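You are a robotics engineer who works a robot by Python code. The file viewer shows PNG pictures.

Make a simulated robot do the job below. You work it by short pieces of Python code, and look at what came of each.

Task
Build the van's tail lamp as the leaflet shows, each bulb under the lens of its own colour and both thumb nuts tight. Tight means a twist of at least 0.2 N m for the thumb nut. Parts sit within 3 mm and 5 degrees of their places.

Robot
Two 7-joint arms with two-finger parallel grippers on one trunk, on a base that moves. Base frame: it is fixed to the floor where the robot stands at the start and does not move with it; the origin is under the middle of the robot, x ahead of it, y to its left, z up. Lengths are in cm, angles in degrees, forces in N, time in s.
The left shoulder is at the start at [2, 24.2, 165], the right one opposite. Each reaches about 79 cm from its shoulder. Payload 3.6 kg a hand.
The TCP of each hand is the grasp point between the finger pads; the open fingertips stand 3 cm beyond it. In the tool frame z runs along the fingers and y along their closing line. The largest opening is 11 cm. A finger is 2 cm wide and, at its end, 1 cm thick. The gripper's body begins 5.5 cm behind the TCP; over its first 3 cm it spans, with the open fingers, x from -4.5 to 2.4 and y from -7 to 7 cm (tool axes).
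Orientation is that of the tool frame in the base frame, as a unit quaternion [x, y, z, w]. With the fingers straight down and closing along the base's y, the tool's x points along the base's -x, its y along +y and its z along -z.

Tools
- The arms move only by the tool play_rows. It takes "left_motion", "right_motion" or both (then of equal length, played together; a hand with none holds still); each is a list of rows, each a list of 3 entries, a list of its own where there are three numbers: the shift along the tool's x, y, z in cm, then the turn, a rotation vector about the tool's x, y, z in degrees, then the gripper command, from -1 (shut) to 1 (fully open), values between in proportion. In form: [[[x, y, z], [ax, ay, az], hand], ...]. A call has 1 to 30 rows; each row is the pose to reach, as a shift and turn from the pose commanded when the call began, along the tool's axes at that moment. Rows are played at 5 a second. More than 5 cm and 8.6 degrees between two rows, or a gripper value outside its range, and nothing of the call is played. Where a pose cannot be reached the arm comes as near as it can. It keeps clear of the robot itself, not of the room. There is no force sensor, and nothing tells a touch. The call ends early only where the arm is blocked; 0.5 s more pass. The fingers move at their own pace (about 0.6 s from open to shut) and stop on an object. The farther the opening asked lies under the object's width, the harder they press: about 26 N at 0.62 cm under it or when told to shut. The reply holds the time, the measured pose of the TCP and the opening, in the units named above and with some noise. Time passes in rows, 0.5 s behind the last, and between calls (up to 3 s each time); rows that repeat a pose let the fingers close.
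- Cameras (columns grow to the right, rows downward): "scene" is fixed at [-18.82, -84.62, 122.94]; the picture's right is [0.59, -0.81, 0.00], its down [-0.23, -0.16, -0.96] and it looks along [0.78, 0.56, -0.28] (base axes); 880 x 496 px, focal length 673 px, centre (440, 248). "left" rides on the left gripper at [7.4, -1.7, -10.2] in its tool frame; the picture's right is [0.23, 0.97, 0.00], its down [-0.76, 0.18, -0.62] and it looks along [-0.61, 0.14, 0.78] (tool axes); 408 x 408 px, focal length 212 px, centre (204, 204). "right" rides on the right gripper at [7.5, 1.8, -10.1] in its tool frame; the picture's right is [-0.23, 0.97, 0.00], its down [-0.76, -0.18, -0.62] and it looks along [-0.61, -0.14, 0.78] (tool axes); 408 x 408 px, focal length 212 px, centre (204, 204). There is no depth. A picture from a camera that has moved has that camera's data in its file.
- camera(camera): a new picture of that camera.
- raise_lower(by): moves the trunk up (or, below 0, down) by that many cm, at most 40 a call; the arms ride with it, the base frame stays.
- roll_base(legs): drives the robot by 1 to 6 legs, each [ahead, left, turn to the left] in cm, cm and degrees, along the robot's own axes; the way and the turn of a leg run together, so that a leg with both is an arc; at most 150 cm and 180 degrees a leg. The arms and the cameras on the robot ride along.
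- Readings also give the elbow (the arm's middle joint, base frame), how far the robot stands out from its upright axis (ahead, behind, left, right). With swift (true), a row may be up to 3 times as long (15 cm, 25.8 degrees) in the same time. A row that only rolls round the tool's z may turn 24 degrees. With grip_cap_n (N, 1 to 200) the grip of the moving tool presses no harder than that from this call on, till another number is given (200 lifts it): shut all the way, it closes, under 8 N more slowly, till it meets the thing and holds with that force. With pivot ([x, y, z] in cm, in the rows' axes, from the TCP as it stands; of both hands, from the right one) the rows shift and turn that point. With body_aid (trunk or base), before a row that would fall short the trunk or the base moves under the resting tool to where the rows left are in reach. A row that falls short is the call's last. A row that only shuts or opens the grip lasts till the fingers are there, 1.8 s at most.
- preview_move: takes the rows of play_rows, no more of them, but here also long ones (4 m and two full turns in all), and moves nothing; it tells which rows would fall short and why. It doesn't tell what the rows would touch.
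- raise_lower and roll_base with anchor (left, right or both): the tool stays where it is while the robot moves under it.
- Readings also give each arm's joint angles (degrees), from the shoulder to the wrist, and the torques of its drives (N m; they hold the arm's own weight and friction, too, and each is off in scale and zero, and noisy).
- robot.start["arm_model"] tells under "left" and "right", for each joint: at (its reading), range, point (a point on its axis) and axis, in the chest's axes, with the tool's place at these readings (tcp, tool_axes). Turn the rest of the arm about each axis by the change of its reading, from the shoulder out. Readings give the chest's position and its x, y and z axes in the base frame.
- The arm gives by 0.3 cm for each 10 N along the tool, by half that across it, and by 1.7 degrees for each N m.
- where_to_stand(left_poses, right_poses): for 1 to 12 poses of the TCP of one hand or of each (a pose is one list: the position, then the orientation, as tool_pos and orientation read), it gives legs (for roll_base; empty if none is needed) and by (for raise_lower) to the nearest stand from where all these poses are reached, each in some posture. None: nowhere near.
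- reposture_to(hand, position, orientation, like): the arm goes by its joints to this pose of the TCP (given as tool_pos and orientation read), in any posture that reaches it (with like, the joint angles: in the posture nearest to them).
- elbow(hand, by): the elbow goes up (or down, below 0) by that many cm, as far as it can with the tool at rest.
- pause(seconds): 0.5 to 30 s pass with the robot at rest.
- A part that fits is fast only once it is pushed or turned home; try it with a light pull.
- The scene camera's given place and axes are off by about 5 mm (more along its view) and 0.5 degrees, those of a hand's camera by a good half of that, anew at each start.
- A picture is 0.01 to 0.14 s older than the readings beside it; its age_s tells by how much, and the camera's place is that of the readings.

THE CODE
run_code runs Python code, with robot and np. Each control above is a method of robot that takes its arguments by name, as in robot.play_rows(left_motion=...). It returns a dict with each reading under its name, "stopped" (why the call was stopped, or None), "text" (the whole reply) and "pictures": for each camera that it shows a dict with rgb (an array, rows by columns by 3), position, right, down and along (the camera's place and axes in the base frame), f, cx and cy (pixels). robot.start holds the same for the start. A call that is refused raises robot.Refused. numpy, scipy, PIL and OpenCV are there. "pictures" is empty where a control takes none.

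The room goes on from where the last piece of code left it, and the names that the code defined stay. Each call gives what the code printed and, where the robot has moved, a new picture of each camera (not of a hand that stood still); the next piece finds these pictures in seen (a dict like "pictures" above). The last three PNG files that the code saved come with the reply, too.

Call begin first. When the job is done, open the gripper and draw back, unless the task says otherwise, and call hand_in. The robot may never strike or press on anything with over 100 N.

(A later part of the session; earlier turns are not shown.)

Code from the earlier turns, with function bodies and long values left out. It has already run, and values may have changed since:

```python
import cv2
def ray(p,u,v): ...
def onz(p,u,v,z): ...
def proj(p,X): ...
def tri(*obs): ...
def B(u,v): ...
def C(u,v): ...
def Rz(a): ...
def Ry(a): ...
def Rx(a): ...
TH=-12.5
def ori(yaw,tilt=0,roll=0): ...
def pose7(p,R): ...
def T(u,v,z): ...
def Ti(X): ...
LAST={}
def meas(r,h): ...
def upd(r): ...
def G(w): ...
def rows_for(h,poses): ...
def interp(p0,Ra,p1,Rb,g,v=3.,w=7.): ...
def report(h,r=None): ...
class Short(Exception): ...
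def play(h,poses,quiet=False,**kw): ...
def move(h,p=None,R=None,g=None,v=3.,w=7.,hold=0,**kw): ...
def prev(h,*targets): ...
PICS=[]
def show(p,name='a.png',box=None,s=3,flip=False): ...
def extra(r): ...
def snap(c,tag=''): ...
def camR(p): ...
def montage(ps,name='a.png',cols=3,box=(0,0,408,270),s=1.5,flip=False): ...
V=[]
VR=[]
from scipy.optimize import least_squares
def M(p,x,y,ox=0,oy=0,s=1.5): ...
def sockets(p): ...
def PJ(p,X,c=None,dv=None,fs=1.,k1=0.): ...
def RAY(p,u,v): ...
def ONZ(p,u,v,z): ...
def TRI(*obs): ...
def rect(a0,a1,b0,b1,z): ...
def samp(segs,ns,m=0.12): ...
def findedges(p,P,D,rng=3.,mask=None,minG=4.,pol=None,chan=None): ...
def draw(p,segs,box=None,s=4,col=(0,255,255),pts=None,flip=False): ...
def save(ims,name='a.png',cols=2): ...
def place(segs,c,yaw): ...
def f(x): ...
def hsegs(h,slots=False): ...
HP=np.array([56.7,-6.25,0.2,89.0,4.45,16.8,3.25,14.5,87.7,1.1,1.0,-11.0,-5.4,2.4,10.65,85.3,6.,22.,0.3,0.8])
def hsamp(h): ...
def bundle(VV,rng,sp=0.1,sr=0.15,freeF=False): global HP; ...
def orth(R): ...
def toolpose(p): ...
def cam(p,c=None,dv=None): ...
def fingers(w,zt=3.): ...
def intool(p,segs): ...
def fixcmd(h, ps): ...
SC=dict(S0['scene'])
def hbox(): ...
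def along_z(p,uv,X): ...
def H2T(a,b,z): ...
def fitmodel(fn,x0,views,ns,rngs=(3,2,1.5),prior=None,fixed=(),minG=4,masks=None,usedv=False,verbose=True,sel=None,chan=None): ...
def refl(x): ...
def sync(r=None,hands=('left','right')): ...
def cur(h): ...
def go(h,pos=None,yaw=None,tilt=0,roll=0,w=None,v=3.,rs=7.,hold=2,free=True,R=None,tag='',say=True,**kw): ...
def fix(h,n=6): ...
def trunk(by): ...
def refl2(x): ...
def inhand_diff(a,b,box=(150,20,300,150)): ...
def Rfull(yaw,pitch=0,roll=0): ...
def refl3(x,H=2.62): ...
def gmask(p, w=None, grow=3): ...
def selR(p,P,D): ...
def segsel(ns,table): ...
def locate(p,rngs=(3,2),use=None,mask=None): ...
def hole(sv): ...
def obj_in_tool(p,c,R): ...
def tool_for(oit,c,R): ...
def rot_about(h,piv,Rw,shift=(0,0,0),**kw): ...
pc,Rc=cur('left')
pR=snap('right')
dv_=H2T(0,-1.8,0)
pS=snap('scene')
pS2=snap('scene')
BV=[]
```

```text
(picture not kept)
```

```python
from scipy.ndimage import label as cclabel
def colscore(p,kind):
    im=p['rgb'].astype(float)
    if kind=='red': return im[...,0]-1.5*im[...,1]+0*im[...,2]
    if kind=='amber': return im[...,0]-0.6*im[...,1]-1.2*im[...,2]
def contour(p,kind,uv,rad=25):
    sc_=colscore(p,kind);x0,y0=int(uv[0]),int(uv[1])
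    x1,y1=max(0,x0-rad),max(0,y0-rad);sub=sc_[y1:y0+rad,x1:x0+rad]
    big=cv2.resize(sub,None,fx=4,fy=4,interpolation=cv2.INTER_CUBIC)
    cx,cy=(x0-x1)*4,(y0-y1)*4
    inner=np.median(big[max(0,cy-20):cy+20,max(0,cx-20):cx+20]);outer=np.percentile(big,35)
    m=(big>(0.42*inner+0.58*outer)).astype(np.uint8);m=cv2.morphologyEx(m,cv2.MORPH_OPEN,np.ones((5,5),np.uint8))
    cs,_=cv2.findContours(m,cv2.RETR_EXTERNAL,cv2.CHAIN_APPROX_NONE)
    c=max(cs,key=lambda c:cv2.pointPolygonTest(c,(float(cx),float(cy)),True))
    h=cv2.convexHull(c);mm=np.zeros_like(m);cv2.fillConvexPoly(mm,h,1)
    c=cv2.findContours(mm,cv2.RETR_EXTERNAL,cv2.CHAIN_APPROX_NONE)[0][0][::6,0]
    return (c+0.5)/4+[x1,y1]
def rays(p,uv):
    o,R=cam(p);d=np.c_[(uv-[p['cx'],p['cy']])/p['f'],np.ones(len(uv))]@R.T
    return o,d/np.linalg.norm(d,axis=1,keepdims=True)
def capdist(o,d,a,b):
    A=np.cross(a-o,d);Bv=np.cross(b-a,d)
    t=np.clip(-(A*Bv).sum(1)/np.maximum((Bv*Bv).sum(1),1e-9),0,1)
    return np.linalg.norm(A+t[:,None]*Bv,axis=1)
s=2.367
BULB={}
init={'amber':('amber',[M(BV[0],661,293,0,0,s),M(BV[3],1598,768,966,639,s),(SC,479,351)]),
      'red1':('red',[M(BV[0],543,294,0,0,s),M(BV[3],1522,903,966,639,s),(SC,508,364)]),
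      'red2':('red',[M(BV[0],305,297,0,0,s),M(BV[2],328,763,0,639,s),(SC,573,393)])}
ims=[]
for k,(kind,ob) in init.items():
    X,e=TRI(*ob);print(k,X,e)
    cs=[(p,contour(p,kind,PJ(p,X),22)) for p in BV+[SC]]
    def f(x):
        out=[]
        for i,(p,c) in enumerate(cs):
            o,d=rays(p,c);o=o+x[7+3*i:10+3*i]
            out.append((capdist(o,d,np.array([x[0],x[1],x[2]]),np.array([x[0]+x[5],x[1]+x[6],x[3]]))-x[4])/.05)
        return np.r_[np.concatenate(out),x[7:]/np.repeat([.04]*5+[.15],3)*2,x[5:7]/.05]
    r=least_squares(f,np.r_[X[0],X[1],X[2]-.7,X[2]+.7,1.1,0,0,np.zeros(18)],loss='soft_l1');print('  ',r.x[:7],r.x[-3:],np.median(np.abs(r.fun))*.05);BULB[k]=r.x[:7]
    for p,c in cs:
        q=PJ(p,X).astype(int);ims.append(draw(p,[],(q[0]-22,max(0,q[1]-22),q[0]+22,max(0,q[1]-22)+44),7,pts=c))
save(ims,cols=6)
save(draw(SC,[],(440,330,620,450),9),'b.png')
```

```text
amber [ 50.63 -36.42  89.08] [ 0.38  0.12 -0.13  1.08 -0.39  0.16]
   [ 50.73 -36.33  88.14  89.49   0.98  -0.05  -0.09] [-0.02  0.07 -0.3 ] 0.02948688857562476
red1 [ 50.67 -40.91  89.04] [ 0.1   0.34  0.07  1.06 -0.83  0.29]
   [ 50.67 -40.89  88.37  89.58   0.97   0.    -0.1 ] [-0.08  0.06  0.01] 0.02965646279419104
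red2 [ 50.71 -49.95  89.12] [-0.27  0.55  0.25 -0.   -0.32  0.18]
   [ 50.78 -50.    88.35  89.39   0.98  -0.02   0.07] [ 15.81  11.61 -11.1 ] 0.02701812269935608
at 183 s; pictures: a.png, b.png
```

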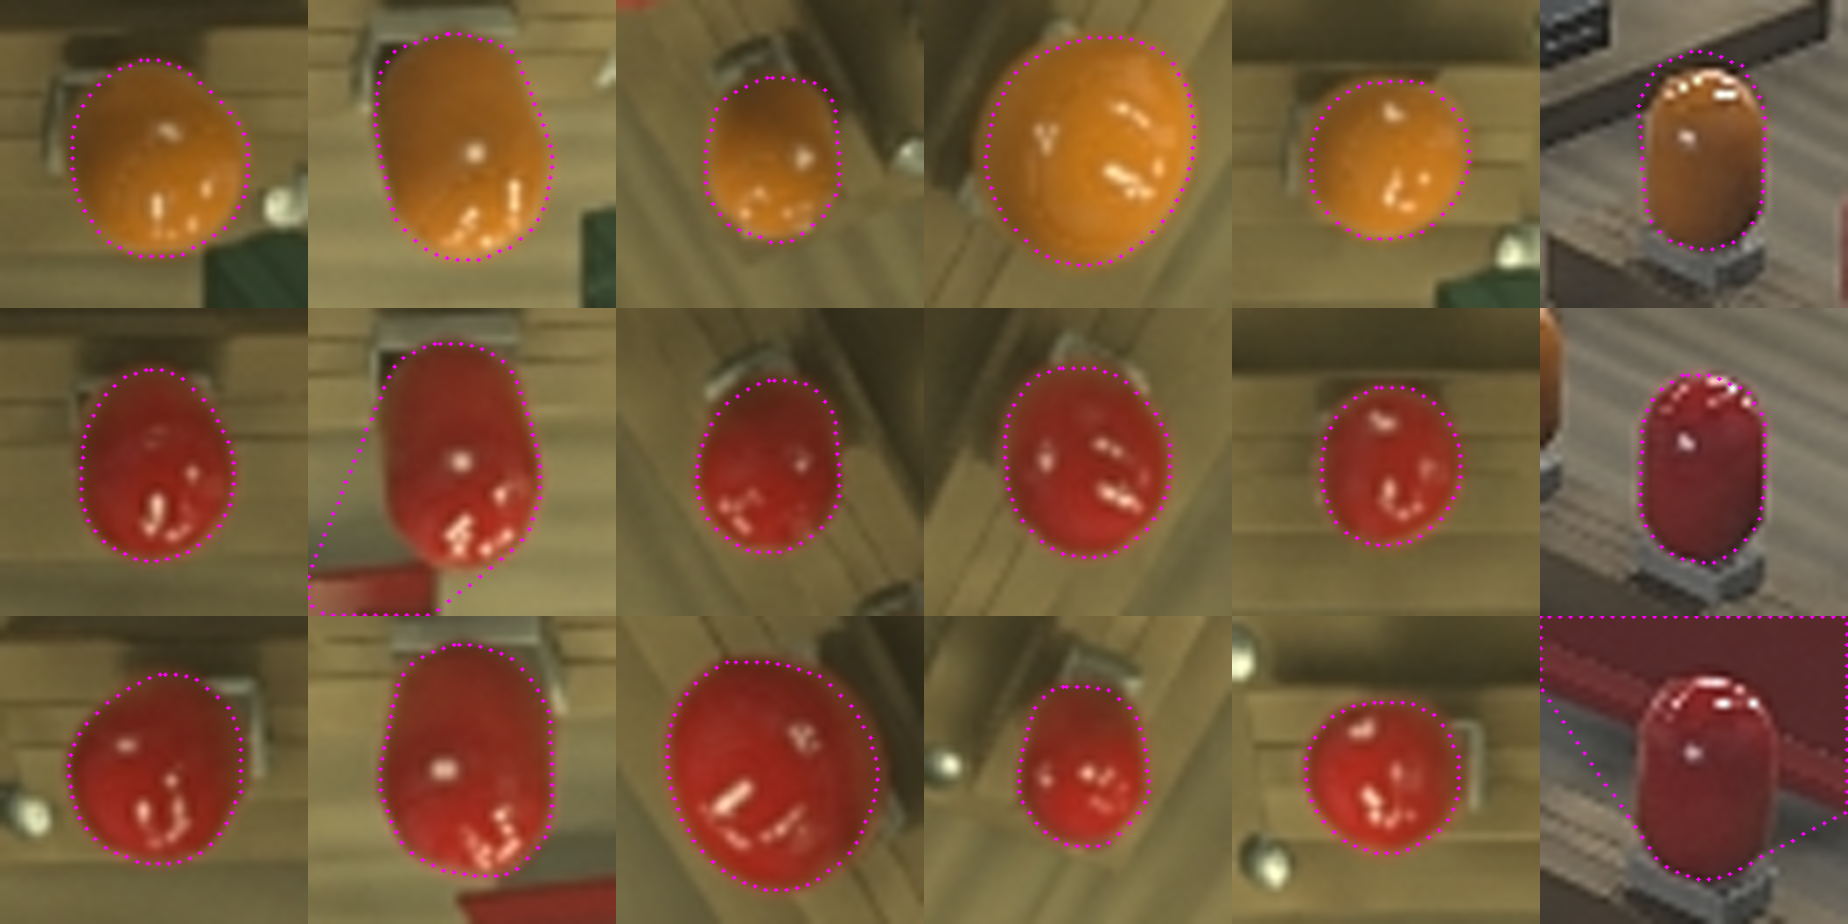

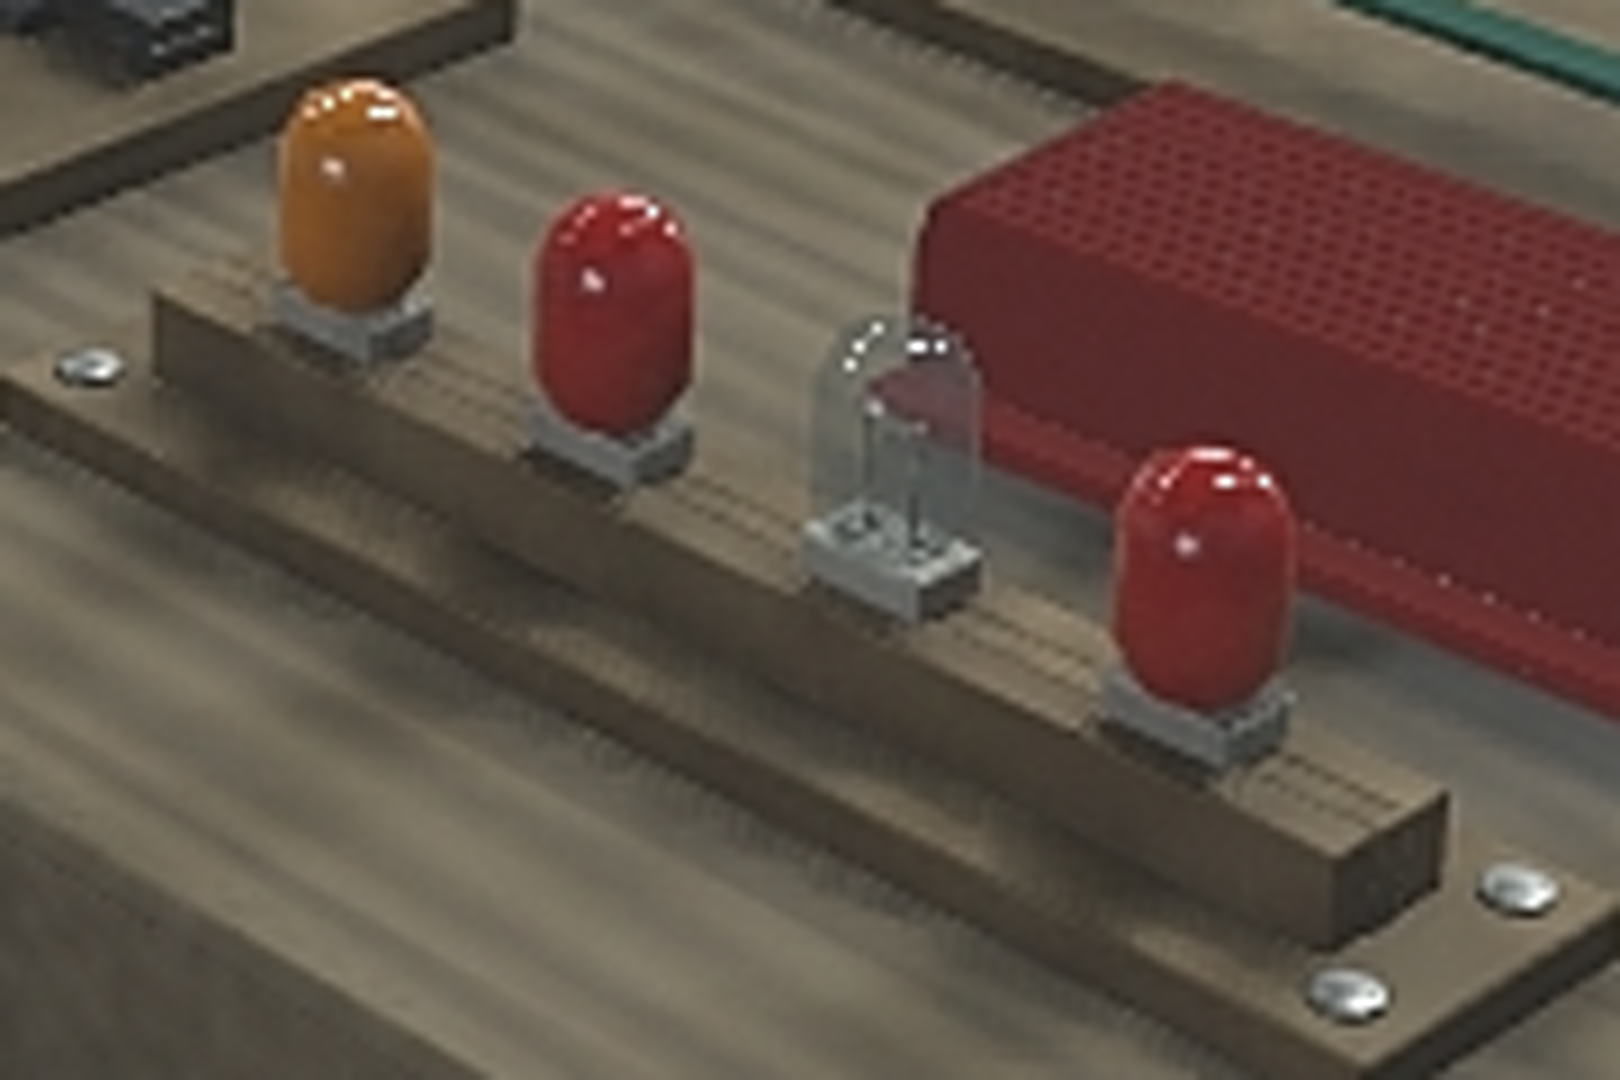

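```python
SOCK={'red2':H2T(0,HP[11],HP[8]),'red1':H2T(0,HP[12],HP[8]),'amber':H2T(0,HP[13],HP[8]),'clear':H2T(0,HP[14],HP[8])}
print(SOCK)
RACK={'amber':(50.68,-36.42),'red1':(50.69,-40.93),'clear':(50.72,-45.45),'red2':(50.76,-49.97)}
YB=90+HP[2]
p=go('right',(*RACK['amber'],97),YB,w=3.6)
prev('right',(T(*RACK['amber'],90.6),ori(TH+YB)),(T(*RACK['amber'],99),ori(TH+YB)),(T(*SOCK['clear'][:2],99),ori(TH+YB)),(T(*SOCK['clear'][:2],91.5),ori(TH+YB)))
p1=go('right',(*RACK['amber'],94.2),YB);fix('right',2)
def capsegs(c,z0,z1,r=1.0,n=16,axis=(0,0,1)):
    S=[]
    for z in(z0,z1):
        a=np.linspace(0,2*np.pi,n+1);P=np.c_[c[0]+r*np.cos(a),c[1]+r*np.sin(a),np.full(n+1,z)];S+=[(P[i],P[i+1]) for i in range(n)]
    return S
save([draw(q,capsegs(RACK['amber'],88.3,89.55),(120,60,300,240),5) for q in(p,p1)])
```

```text
{'red2': array([ 56.65, -17.2 ,  88.03]), 'red1': array([ 56.62, -11.6 ,  88.03]), 'amber': array([56.58, -3.82, 88.03]), 'clear': array([56.54,  4.38, 88.03])}
right 106 at [ 50.69 -36.43  96.91] err [ 0.01 -0.01 -0.09 -0.27 -0.11  0.18] w 3.64 q [52.6, 61.6, -57.9, 119.9, 108.0, -114.7, -0.5]
every row is in reach
right 107 at [ 50.73 -36.38  94.15] err [ 0.05  0.04 -0.05 -0.2  -0.11  0.2 ] w 3.64 q [48.8, 60.3, -58.1, 117.7, 102.4, -110.9, -3.5]
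fix right [ 0.03  0.02 -0.07 -0.23 -0.11  0.19]
at 186 s; pictures: scene, right, a.png
```

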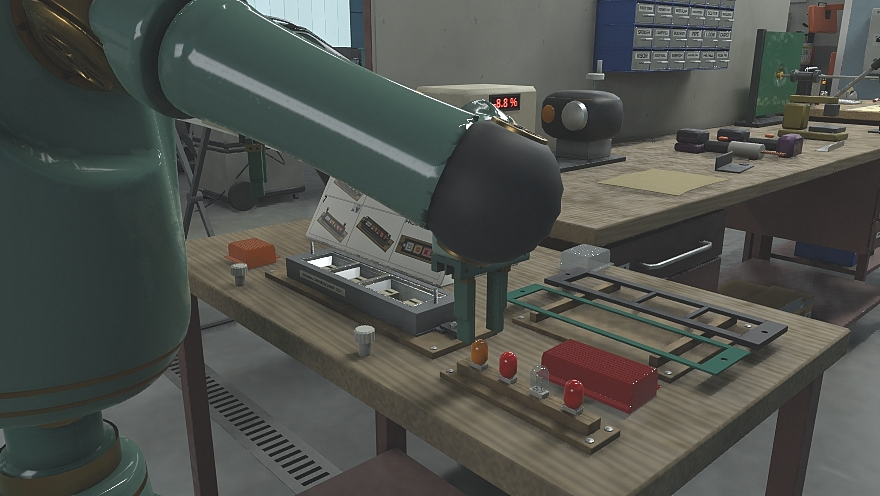

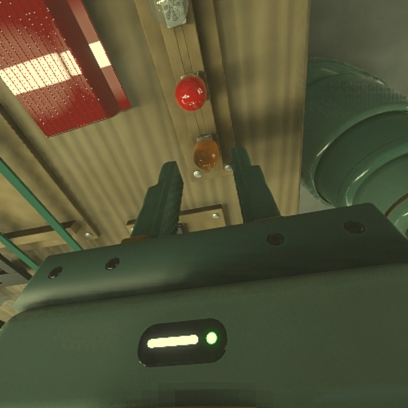

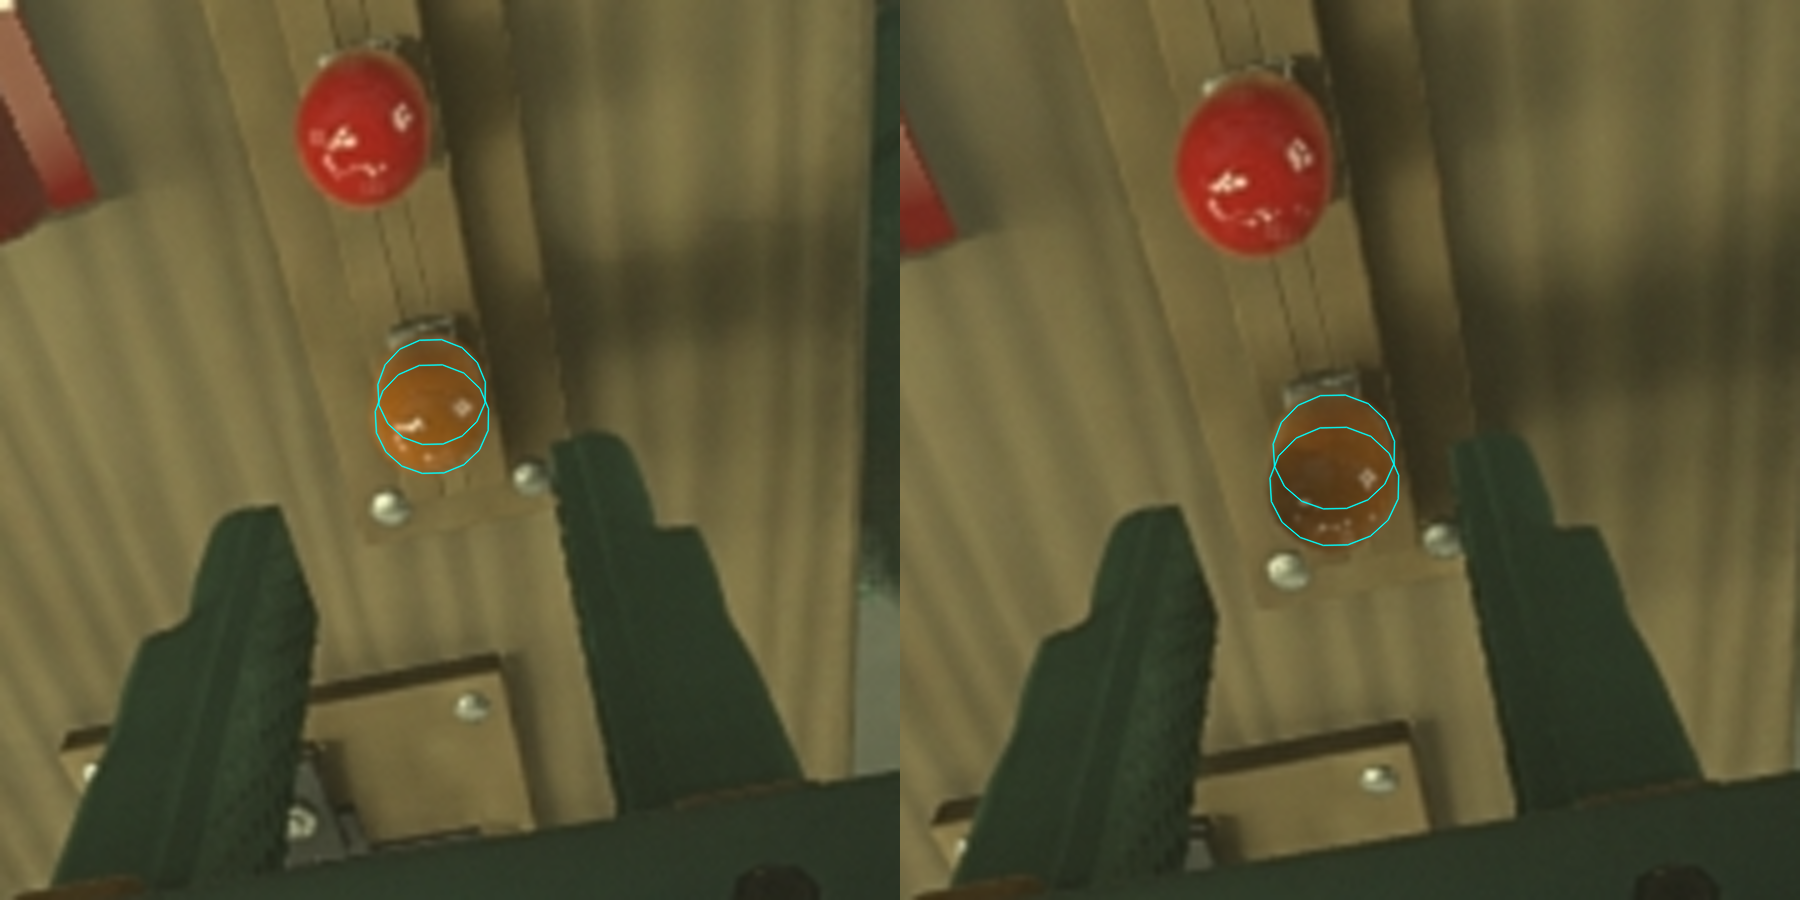

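```python
p0=go('right',(*RACK['amber'],90.45),YB,v=1.2)
p1=go('right',w=0,hold=4,free=False,grip_cap_n=15)
p2=go('right',(*RACK['amber'],91.0),v=.2,free=False)
p3=go('right',(*RACK['amber'],93.5),v=.5,free=False)
pS=snap('scene')
save([draw(q,[],(160,110,260,220),5) for q in(p0,p1,p2,p3)],cols=4)
save(draw(pS,[],(440,290,530,400),10),'b.png')
```

```text
right 108 at [ 50.54 -36.42  90.53] err [-0.14 -0.    0.08  0.13  0.43 -0.01] w 3.64 q [44.3, 58.6, -58.4, 114.4, 96.1, -105.9, -7.8]
right 109 at [ 50.66 -36.45  90.44] err [-0.02 -0.03 -0.01  0.39 -0.01  0.02] w 1.85 q [44.0, 58.9, -58.2, 114.4, 95.7, -105.1, -8.2]
right 110 at [ 50.67 -36.44  91.02] err [-0.01 -0.02  0.02  0.39 -0.02  0.04] w 1.85 q [44.7, 59.2, -58.2, 115.1, 96.6, -105.9, -7.5]
right 111 at [ 50.61 -36.46  93.5 ] err [-0.07 -0.04  0.    0.33  0.09  0.05] w 1.85 q [48.0, 60.4, -58.1, 117.2, 101.6, -109.4, -4.8]
at 192 s; pictures: scene, right, a.png, b.png
```

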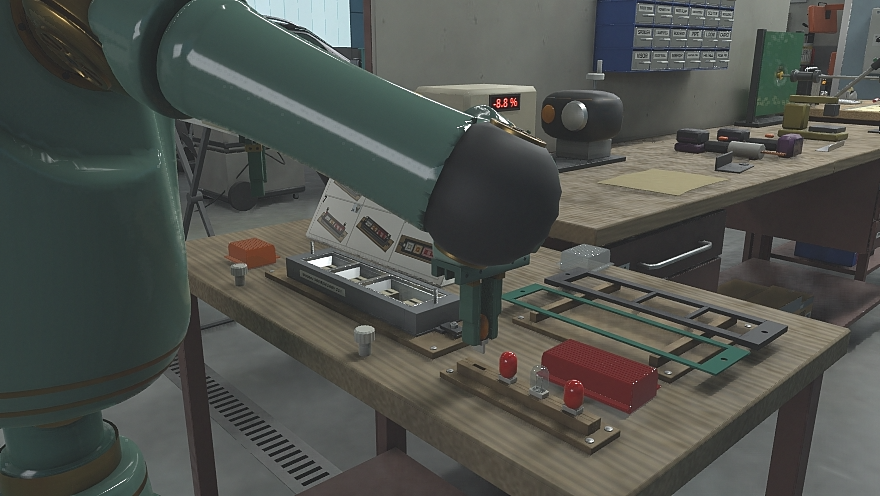

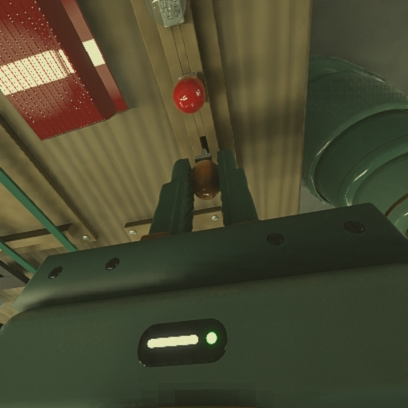

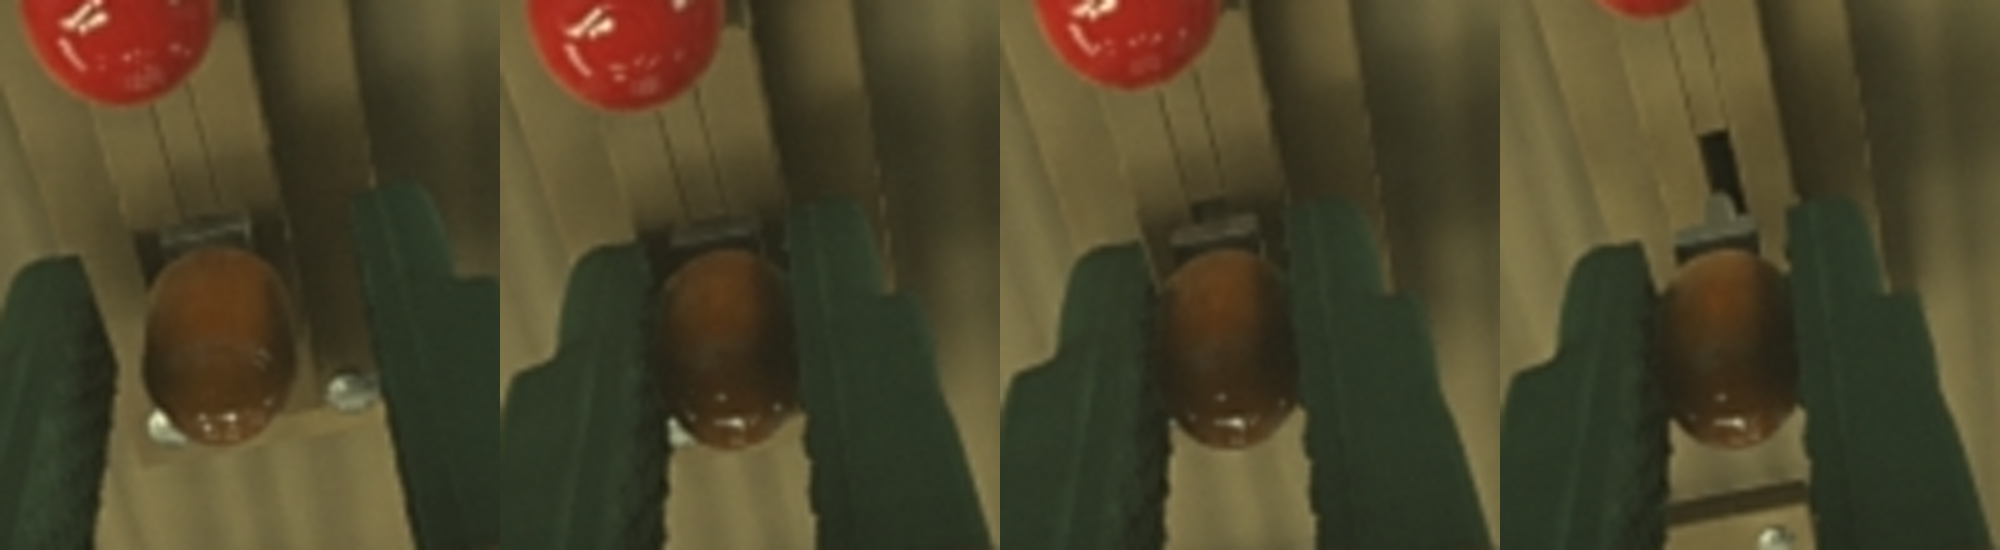

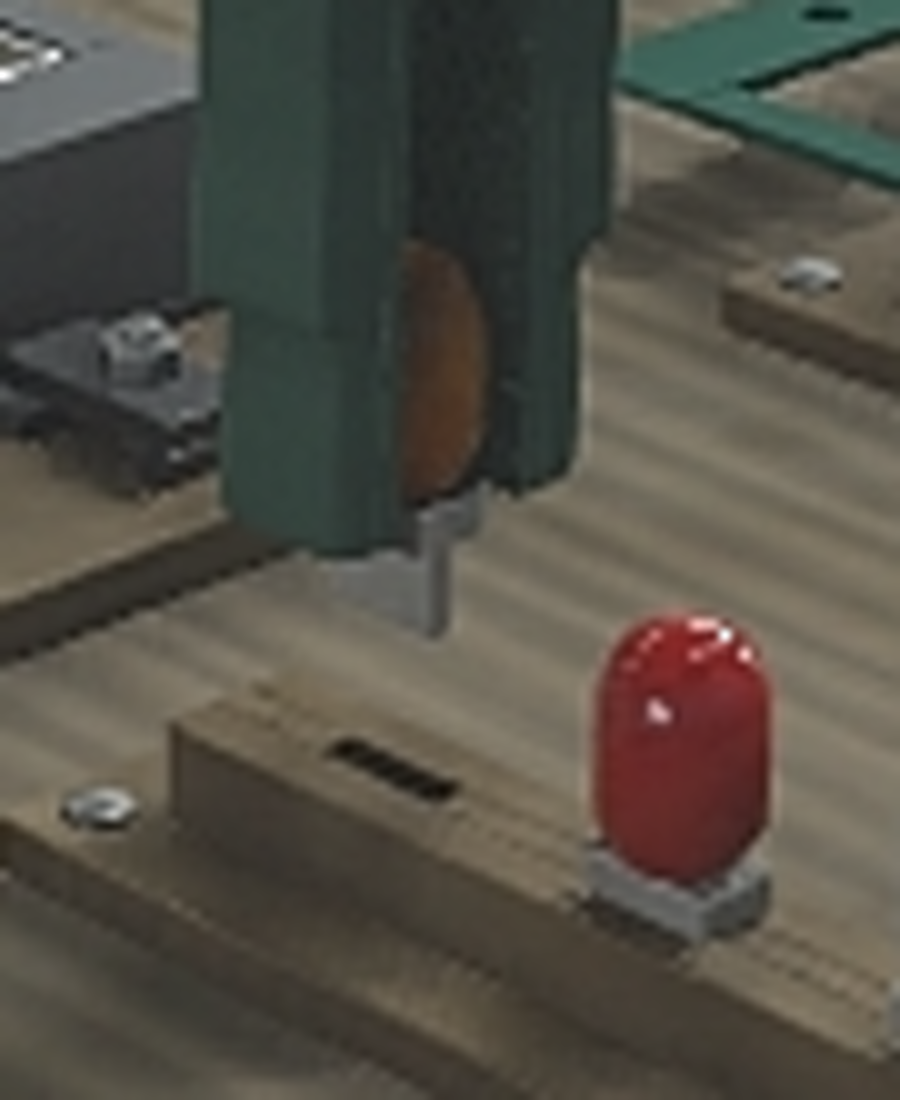

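```python
def slots(x):
    tw,tl,z=x
    return place(sum([rect(-tw,tw,s-tl,s+tl,z) for s in HP[11:15]],[]),np.array([HP[0],HP[1],0]),HP[2])
SL=fitmodel(slots,[.27,.85,88.03],V+VR,[1,4,1,4]*4,rngs=(1.5,1.2),minG=15)
pH=p3
go('right',(*RACK['amber'],98.5),v=2)
p=go('right',(*SOCK['amber'][:2],98.5),YB)
fix('right',2)
pr=go('right',(*SOCK['amber'][:2],94.0),YB,v=1.5)
prev('left',(T(52,12,100),ori(TH-50,-25)),(T(51,4,98),ori(TH-45,-35)))
locate(pr,use=[1,3,5,7])
save(draw(pr,slots(SL)+hsegs(HP)[:8],(140,60,280,220),7))
```

```text
fit [ 0.26  0.86 88.06] n 590 med px 0.09
right 113 at [ 50.73 -36.49  98.59] err [ 0.05 -0.07  0.09  0.35  0.13 -0.02] w 1.85 q [55.3, 62.6, -58.3, 120.7, 111.6, -115.9, 0.7]
right 114 at [56.63 -3.87 98.83] err [ 0.05 -0.06  0.33  0.43  0.05  0.04] w 1.85 q [72.3, 4.5, -74.7, 84.3, 108.8, -123.8, 27.2]
fix right [ 0.05 -0.06  0.21  0.39  0.09  0.01]
right 115 at [56.5  -3.77 94.  ] err [-0.08  0.05  0.   -0.01 -0.04 -0.07] w 1.85 q [65.9, 3.6, -74.5, 81.1, 99.6, -120.0, 22.0]
every row is in reach
locate 115 [-0.05 -0.   -0.06] 39 0.33
at 198 s; pictures: scene, right, a.png
```

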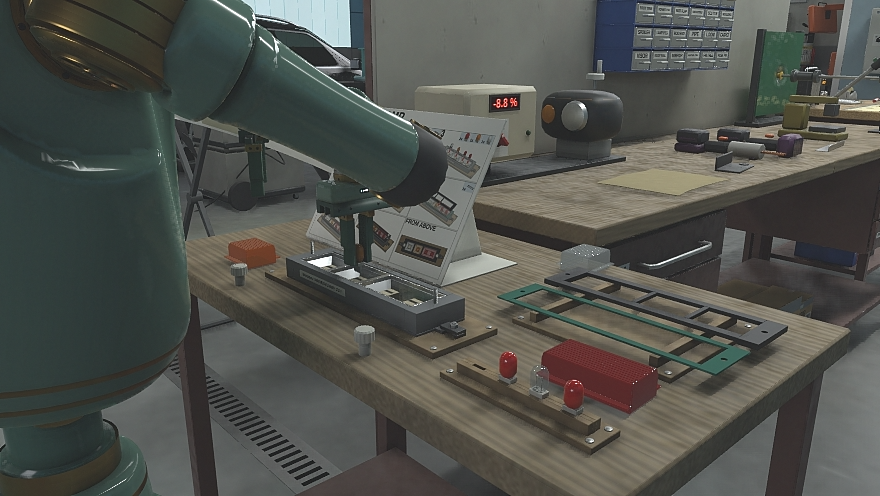

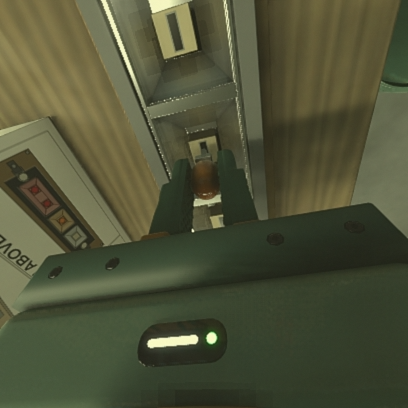

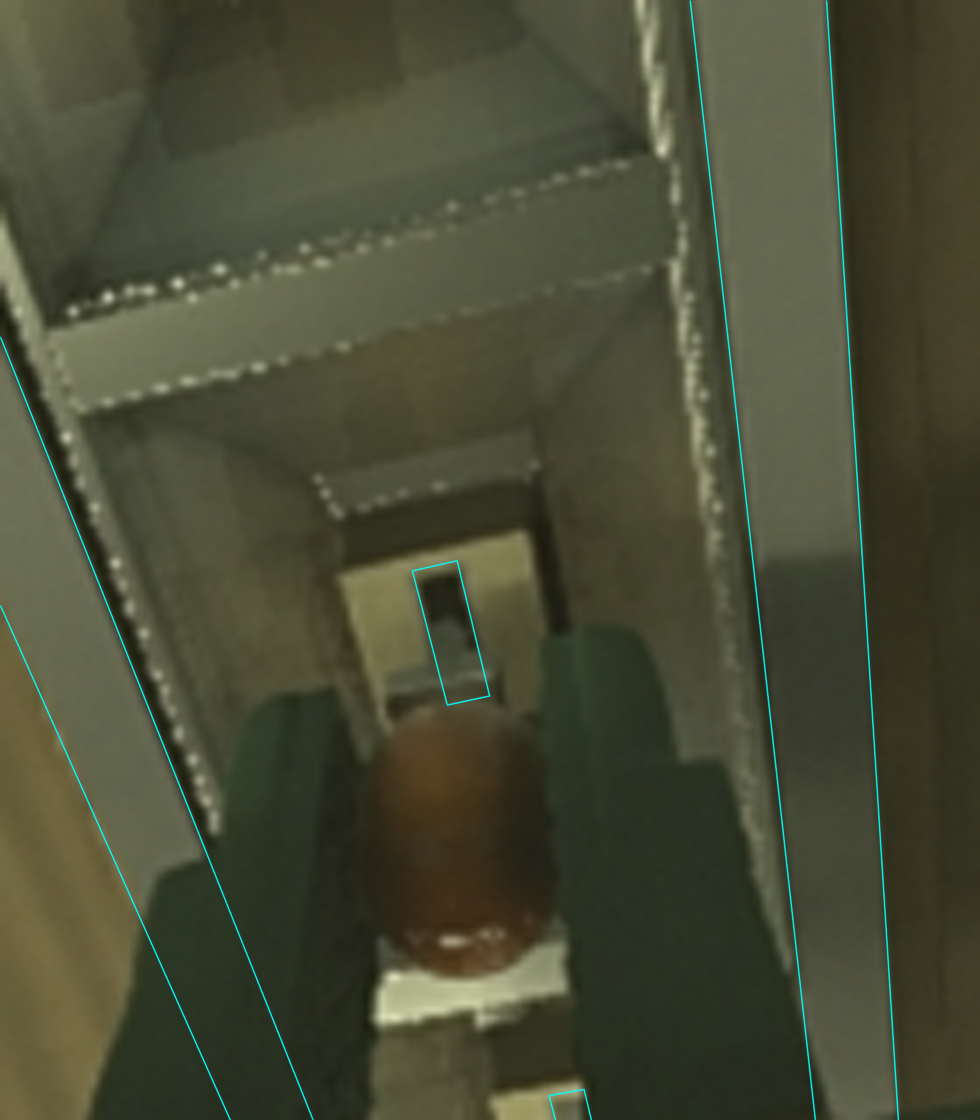

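```python
def locate(p,rngs=(2.5,1.5),use=None,mask=None,sock=(0,1,2,3),say=True):
    S=hsegs(HP);ns=[6,24,6,24]*2+[0]*16+[8,0,8,24]
    if use is not None: ns=[n if i in use else 0 for i,n in enumerate(ns)]
    for k in sock: ns[8+4*k:12+4*k]=[5]*4
    P,D=samp([s for s,n in zip(S,ns) if n],[n for n in ns if n]);dv=np.zeros(6);p['dv']=dv
    if mask is None: mask=gmask(p)
    for rng in rngs:
        ok,q,n=findedges(p,P,D,rng,mask=mask,minG=3)
        def f(x):
            e=((PJ(p,P[ok],None,np.r_[x,0,0,0])-q[ok])*n[ok]).sum(1)/.5
            return np.r_[np.sign(e)*np.sqrt(np.log1p(e**2)),x/0.05]
        s=least_squares(f,dv[:3]);dv=np.r_[s.x,0,0,0];p['dv']=dv
    if say: print('locate',p['i'],dv[:3],ok.sum(),'%.2f'%(np.median(np.abs(s.fun[:-3]))*.5),'tool',toolpose(p)[0]+dv[:3])
    return dv
def heldmask(p,r=1.25,z0=-0.3,z1=4.8):
    m=gmask(p);t,R=toolpose(p);a=np.linspace(0,6.28,12)
    c=np.array([(r*np.cos(x),r*np.sin(x),z) for x in a for z in(z0,z1)])
    cv2.fillConvexPoly(m,cv2.convexHull(np.round(PJ(p,t+c@R.T)).astype(np.int32)),0);return m
def box(x,y,z0,z1,c=(0,0)):
    S=rect(c[0]-x,c[0]+x,c[1]-y,c[1]+y,z0)+rect(c[0]-x,c[0]+x,c[1]-y,c[1]+y,z1)
    return S+[((c[0]+a*x,c[1]+b*y,z0),(c[0]+a*x,c[1]+b*y,z1)) for a in(-1,1) for b in(-1,1)]
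def bulbsegs(ox=0,oy=0,zc=3.6):
    return box(.9,.6,zc-.5,zc,(ox,oy))+box(.75,.15,zc,zc+1.0,(ox,oy))
locate(pr,use=[1,3],mask=heldmask(pr))
def drawtool(p,ph,segs,box_,s): return draw(p,intool(ph,segs),box_,s)
pS2=snap('scene')
save([drawtool(pH,pH,bulbsegs(),(185,130,225,175),16),drawtool(pr,pr,bulbsegs(),(185,130,225,175),16),drawtool(pS,pH,bulbsegs(),(460,330,500,375),16),
      draw(pH,[],(185,130,225,175),16),draw(pr,[],(185,130,225,175),16),draw(pS,[],(460,330,500,375),16)],cols=3)
```

```text
locate 115 [-0.05 -0.08 -0.05] 52 0.15 tool [56.46 -3.85 93.95]
at 198 s; pictures: a.png
```

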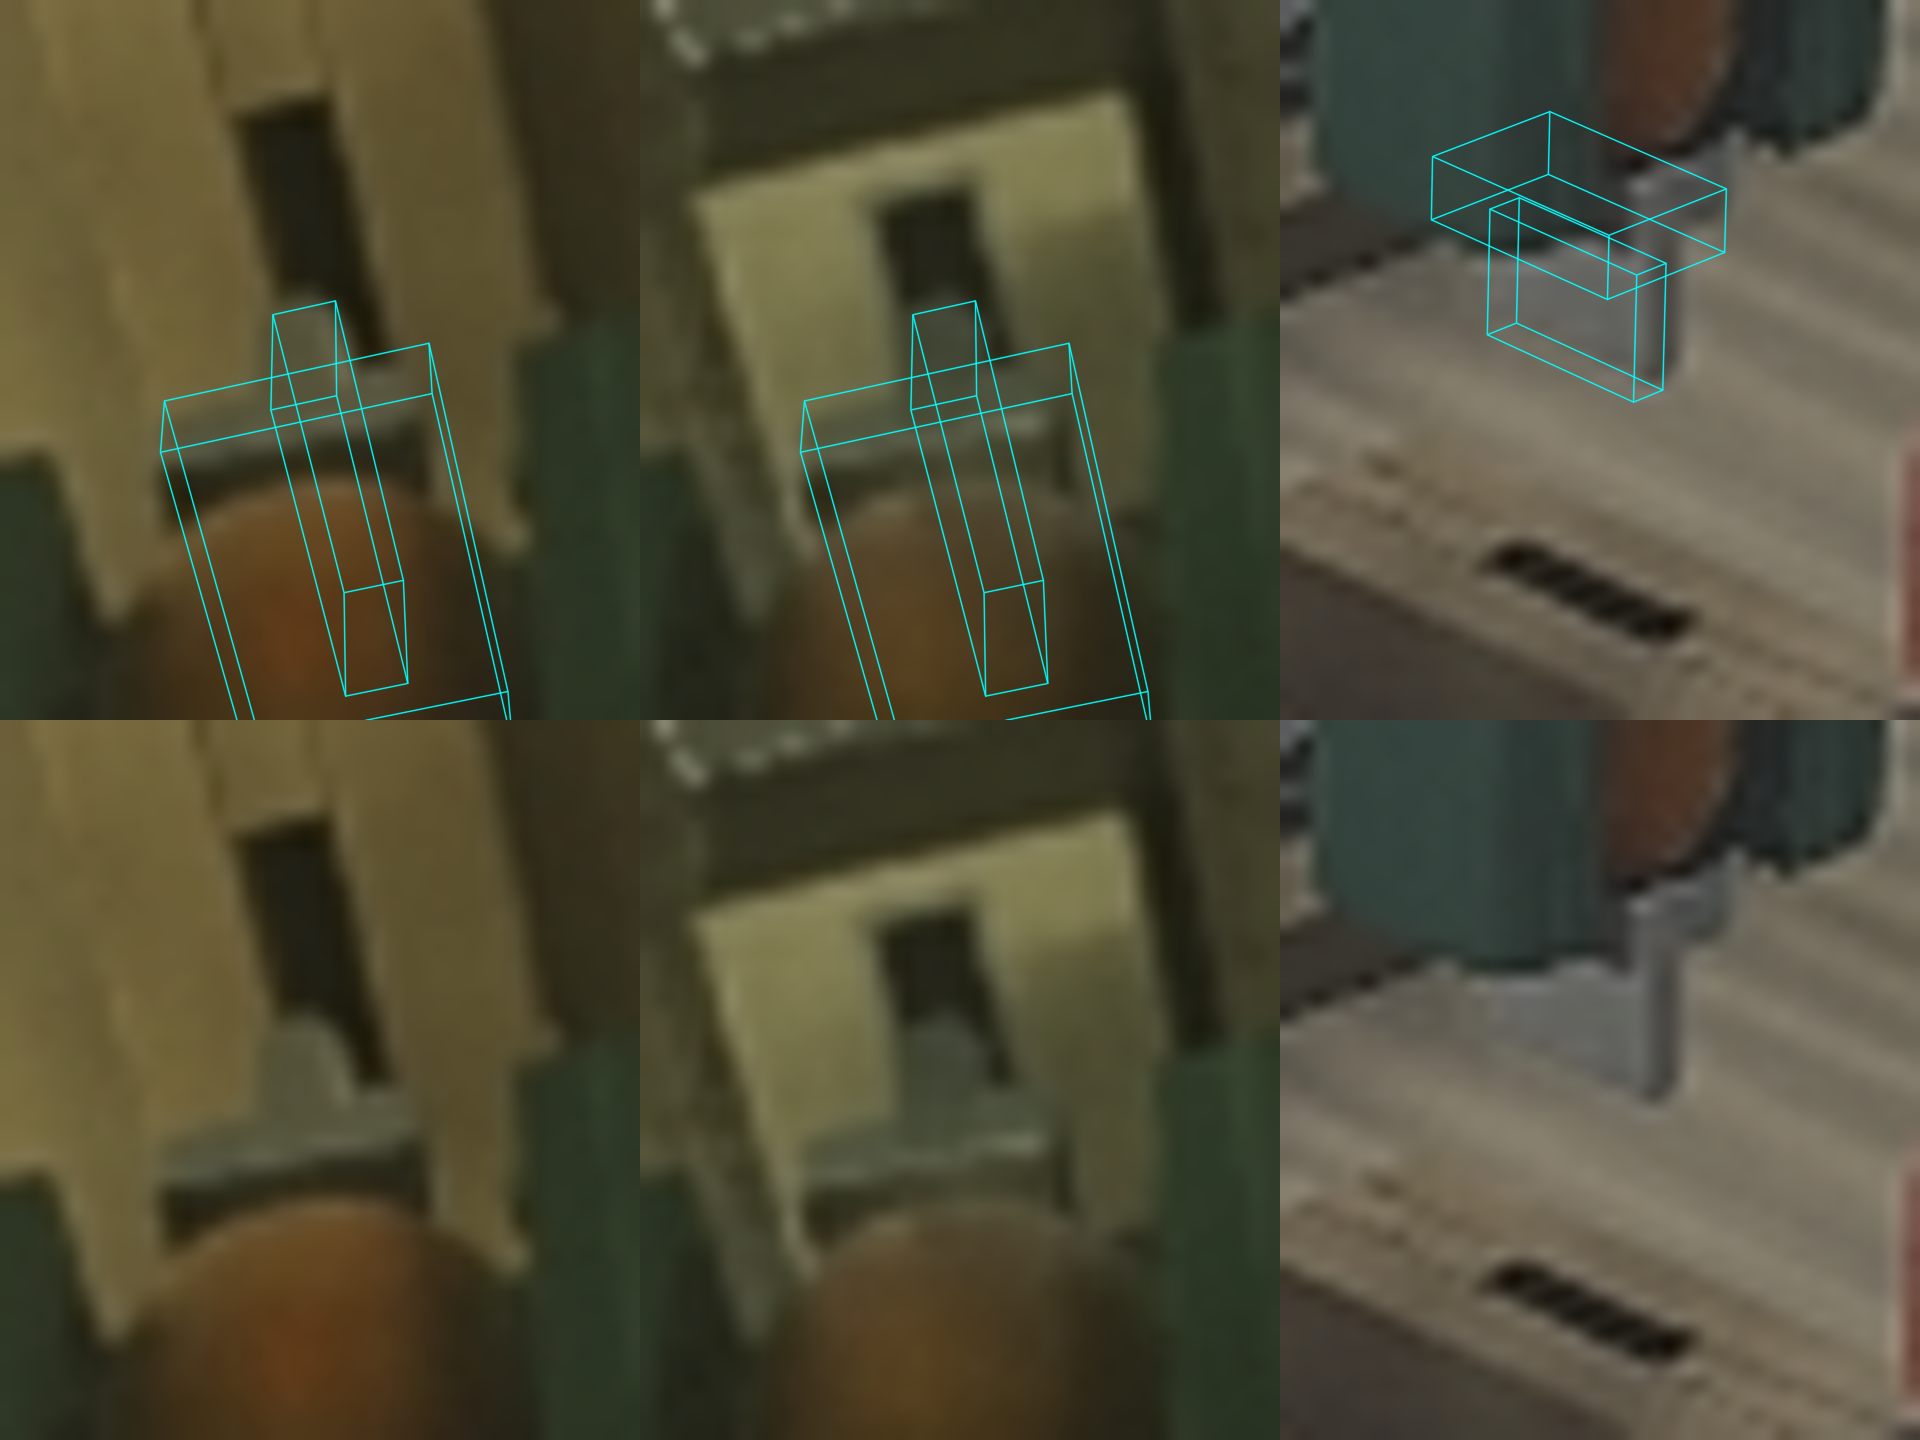

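```python
def actual(p): return toolpose(p)[0]+p.get('dv',np.zeros(6))[:3]
def servo(h,xy,z,yaw,n=3,tol=0.035,use=(1,3),sock=(0,1,2,3),mk=heldmask):
    tgt=np.array([xy[0],xy[1],z]);c=tgt.copy()
    for i in range(n):
        p=go(h,c,yaw,v=1,hold=3,say=False);locate(p,use=list(use),sock=sock,mask=mk(p));e=actual(p)-tgt
        if np.abs(e[:2]).max()<tol: break
        if i<n-1: c[:2]-=e[:2]*0.9
    return c,p
def tq(h): return np.array(LAST[h+'_joint torques'])
c,p=servo('right',SOCK['amber'],92.95,YB)
ps=[p]
for z in(92.6,92.3,92.0,91.7,91.5):
    p=go('right',(c[0],c[1],z),v=.2,free=False,say=False);locate(p,use=[1,3],mask=heldmask(p),say=False);ps.append(p)
    print(z,actual(p),'dz %.2f'%(actual(p)[2]-z),p['err'][3:],p['w'],tq('right'))
    if actual(p)[2]-z>0.3: break
save([draw(q,[],(175,125,235,205),5.5) for q in ps],cols=6)
```

```text
locate 117 [-0.01 -0.08  0.05] 41 0.09 tool [56.52 -3.84 92.95]
locate 118 [-0.01 -0.08  0.05] 42 0.09 tool [56.52 -3.83 92.96]
locate 119 [-0.05 -0.07 -0.05] 41 0.11 tool [56.59 -3.8  92.96]
92.6 [56.61 -3.82 92.59] dz -0.01 [-0.17  0.1   0.03] 1.85 [14.95 -3.61  7.67  3.14 -0.3  -0.07 -0.03]
92.3 [56.55 -3.83 92.35] dz 0.05 [0.02 0.17 0.15] 1.85 [15.21 -1.92  8.45  3.59 -0.61 -0.19 -0.07]
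92.0 [56.58 -3.82 92.02] dz 0.02 [-0.08  0.23  0.03] 1.85 [16.27 -2.92  8.6   3.26 -0.7  -0.1  -0.06]
91.7 [56.58 -3.82 91.77] dz 0.07 [-0.1   0.24  0.05] 1.85 [16.21 -2.99  8.83  2.86 -0.87 -0.02 -0.04]
91.5 [56.52 -3.87 91.64] dz 0.14 [0.12 0.   0.05] 1.85 [15.27 -4.18  7.6   2.64 -0.58  0.15 -0.06]
at 205 s; pictures: scene, right, a.png
```

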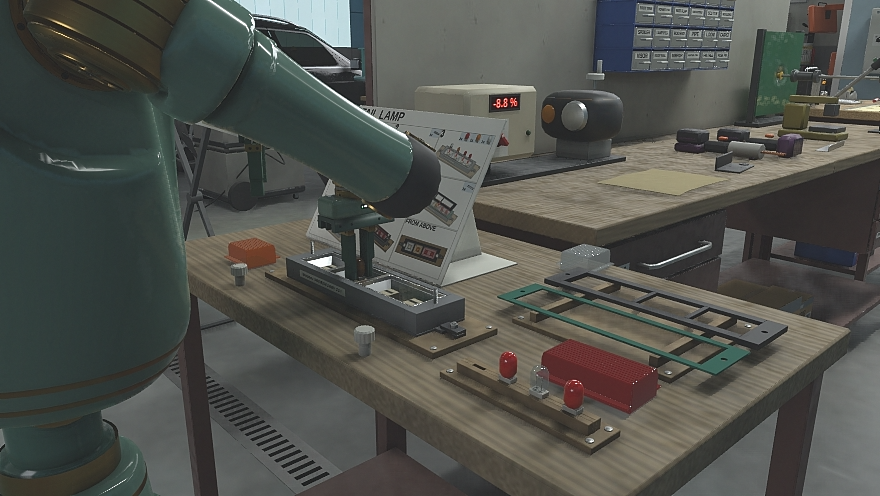

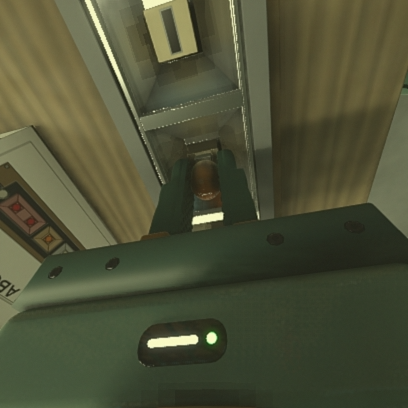

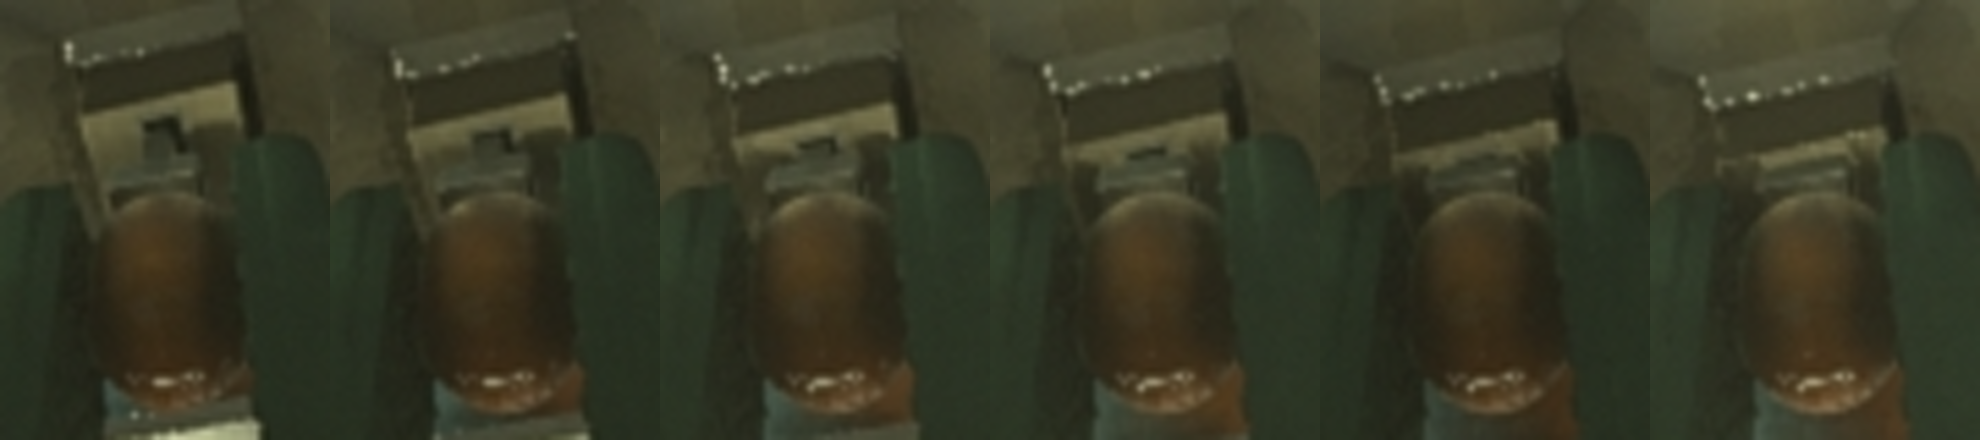

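```python
ps=[p]
def bulbshift(a,b):
    A=a['rgb'][150:202,190:222].astype(np.float32).mean(2);Bq=b['rgb'][150:202,190:222].astype(np.float32).mean(2)
    try:
        w=np.eye(2,3,dtype=np.float32);cv2.findTransformECC(A,Bq,w,cv2.MOTION_TRANSLATION,(3,50,1e-4),None,1);return w[:,2]
    except Exception as e: return None
for z in(91.35,91.2,91.05,90.9):
    p=go('right',(c[0],c[1],z),v=.1,free=False,say=False);locate(p,use=[1,3],mask=heldmask(p),say=False);ps.append(p)
    print(z,actual(p),'dz %.2f'%(actual(p)[2]-z),p['err'][3:],p['w'],tq('right'),bulbshift(ps[0],p))
    if actual(p)[2]-z>0.6: break
save([draw(q,[],(175,125,235,205),6) for q in ps],cols=5)
```

```text
91.35 [56.52 -3.87 91.64] dz 0.29 [0.14 0.04 0.07] 1.85 [14.06 -2.13  6.72  2.18 -0.86  0.06 -0.04] [-0.04  0.01]
91.2 [56.52 -3.86 91.64] dz 0.44 [ 0.07 -0.05  0.01] 1.85 [13.09 -3.5   5.83  1.76 -0.58  0.25 -0.07] [0.02 0.04]
91.05 [56.52 -3.86 91.64] dz 0.59 [ 0.06 -0.11  0.04] 1.85 [11.94 -3.28  5.12  1.48 -0.64  0.37 -0.06] [0.01 0.04]
90.9 [56.53 -3.83 91.53] dz 0.63 [-0.02 -0.07  0.12] 1.85 [11.35 -2.05  4.64  0.47 -0.98  0.14 -0.03] [-0.16  0.4 ]
at 209 s; pictures: scene, a.png
```

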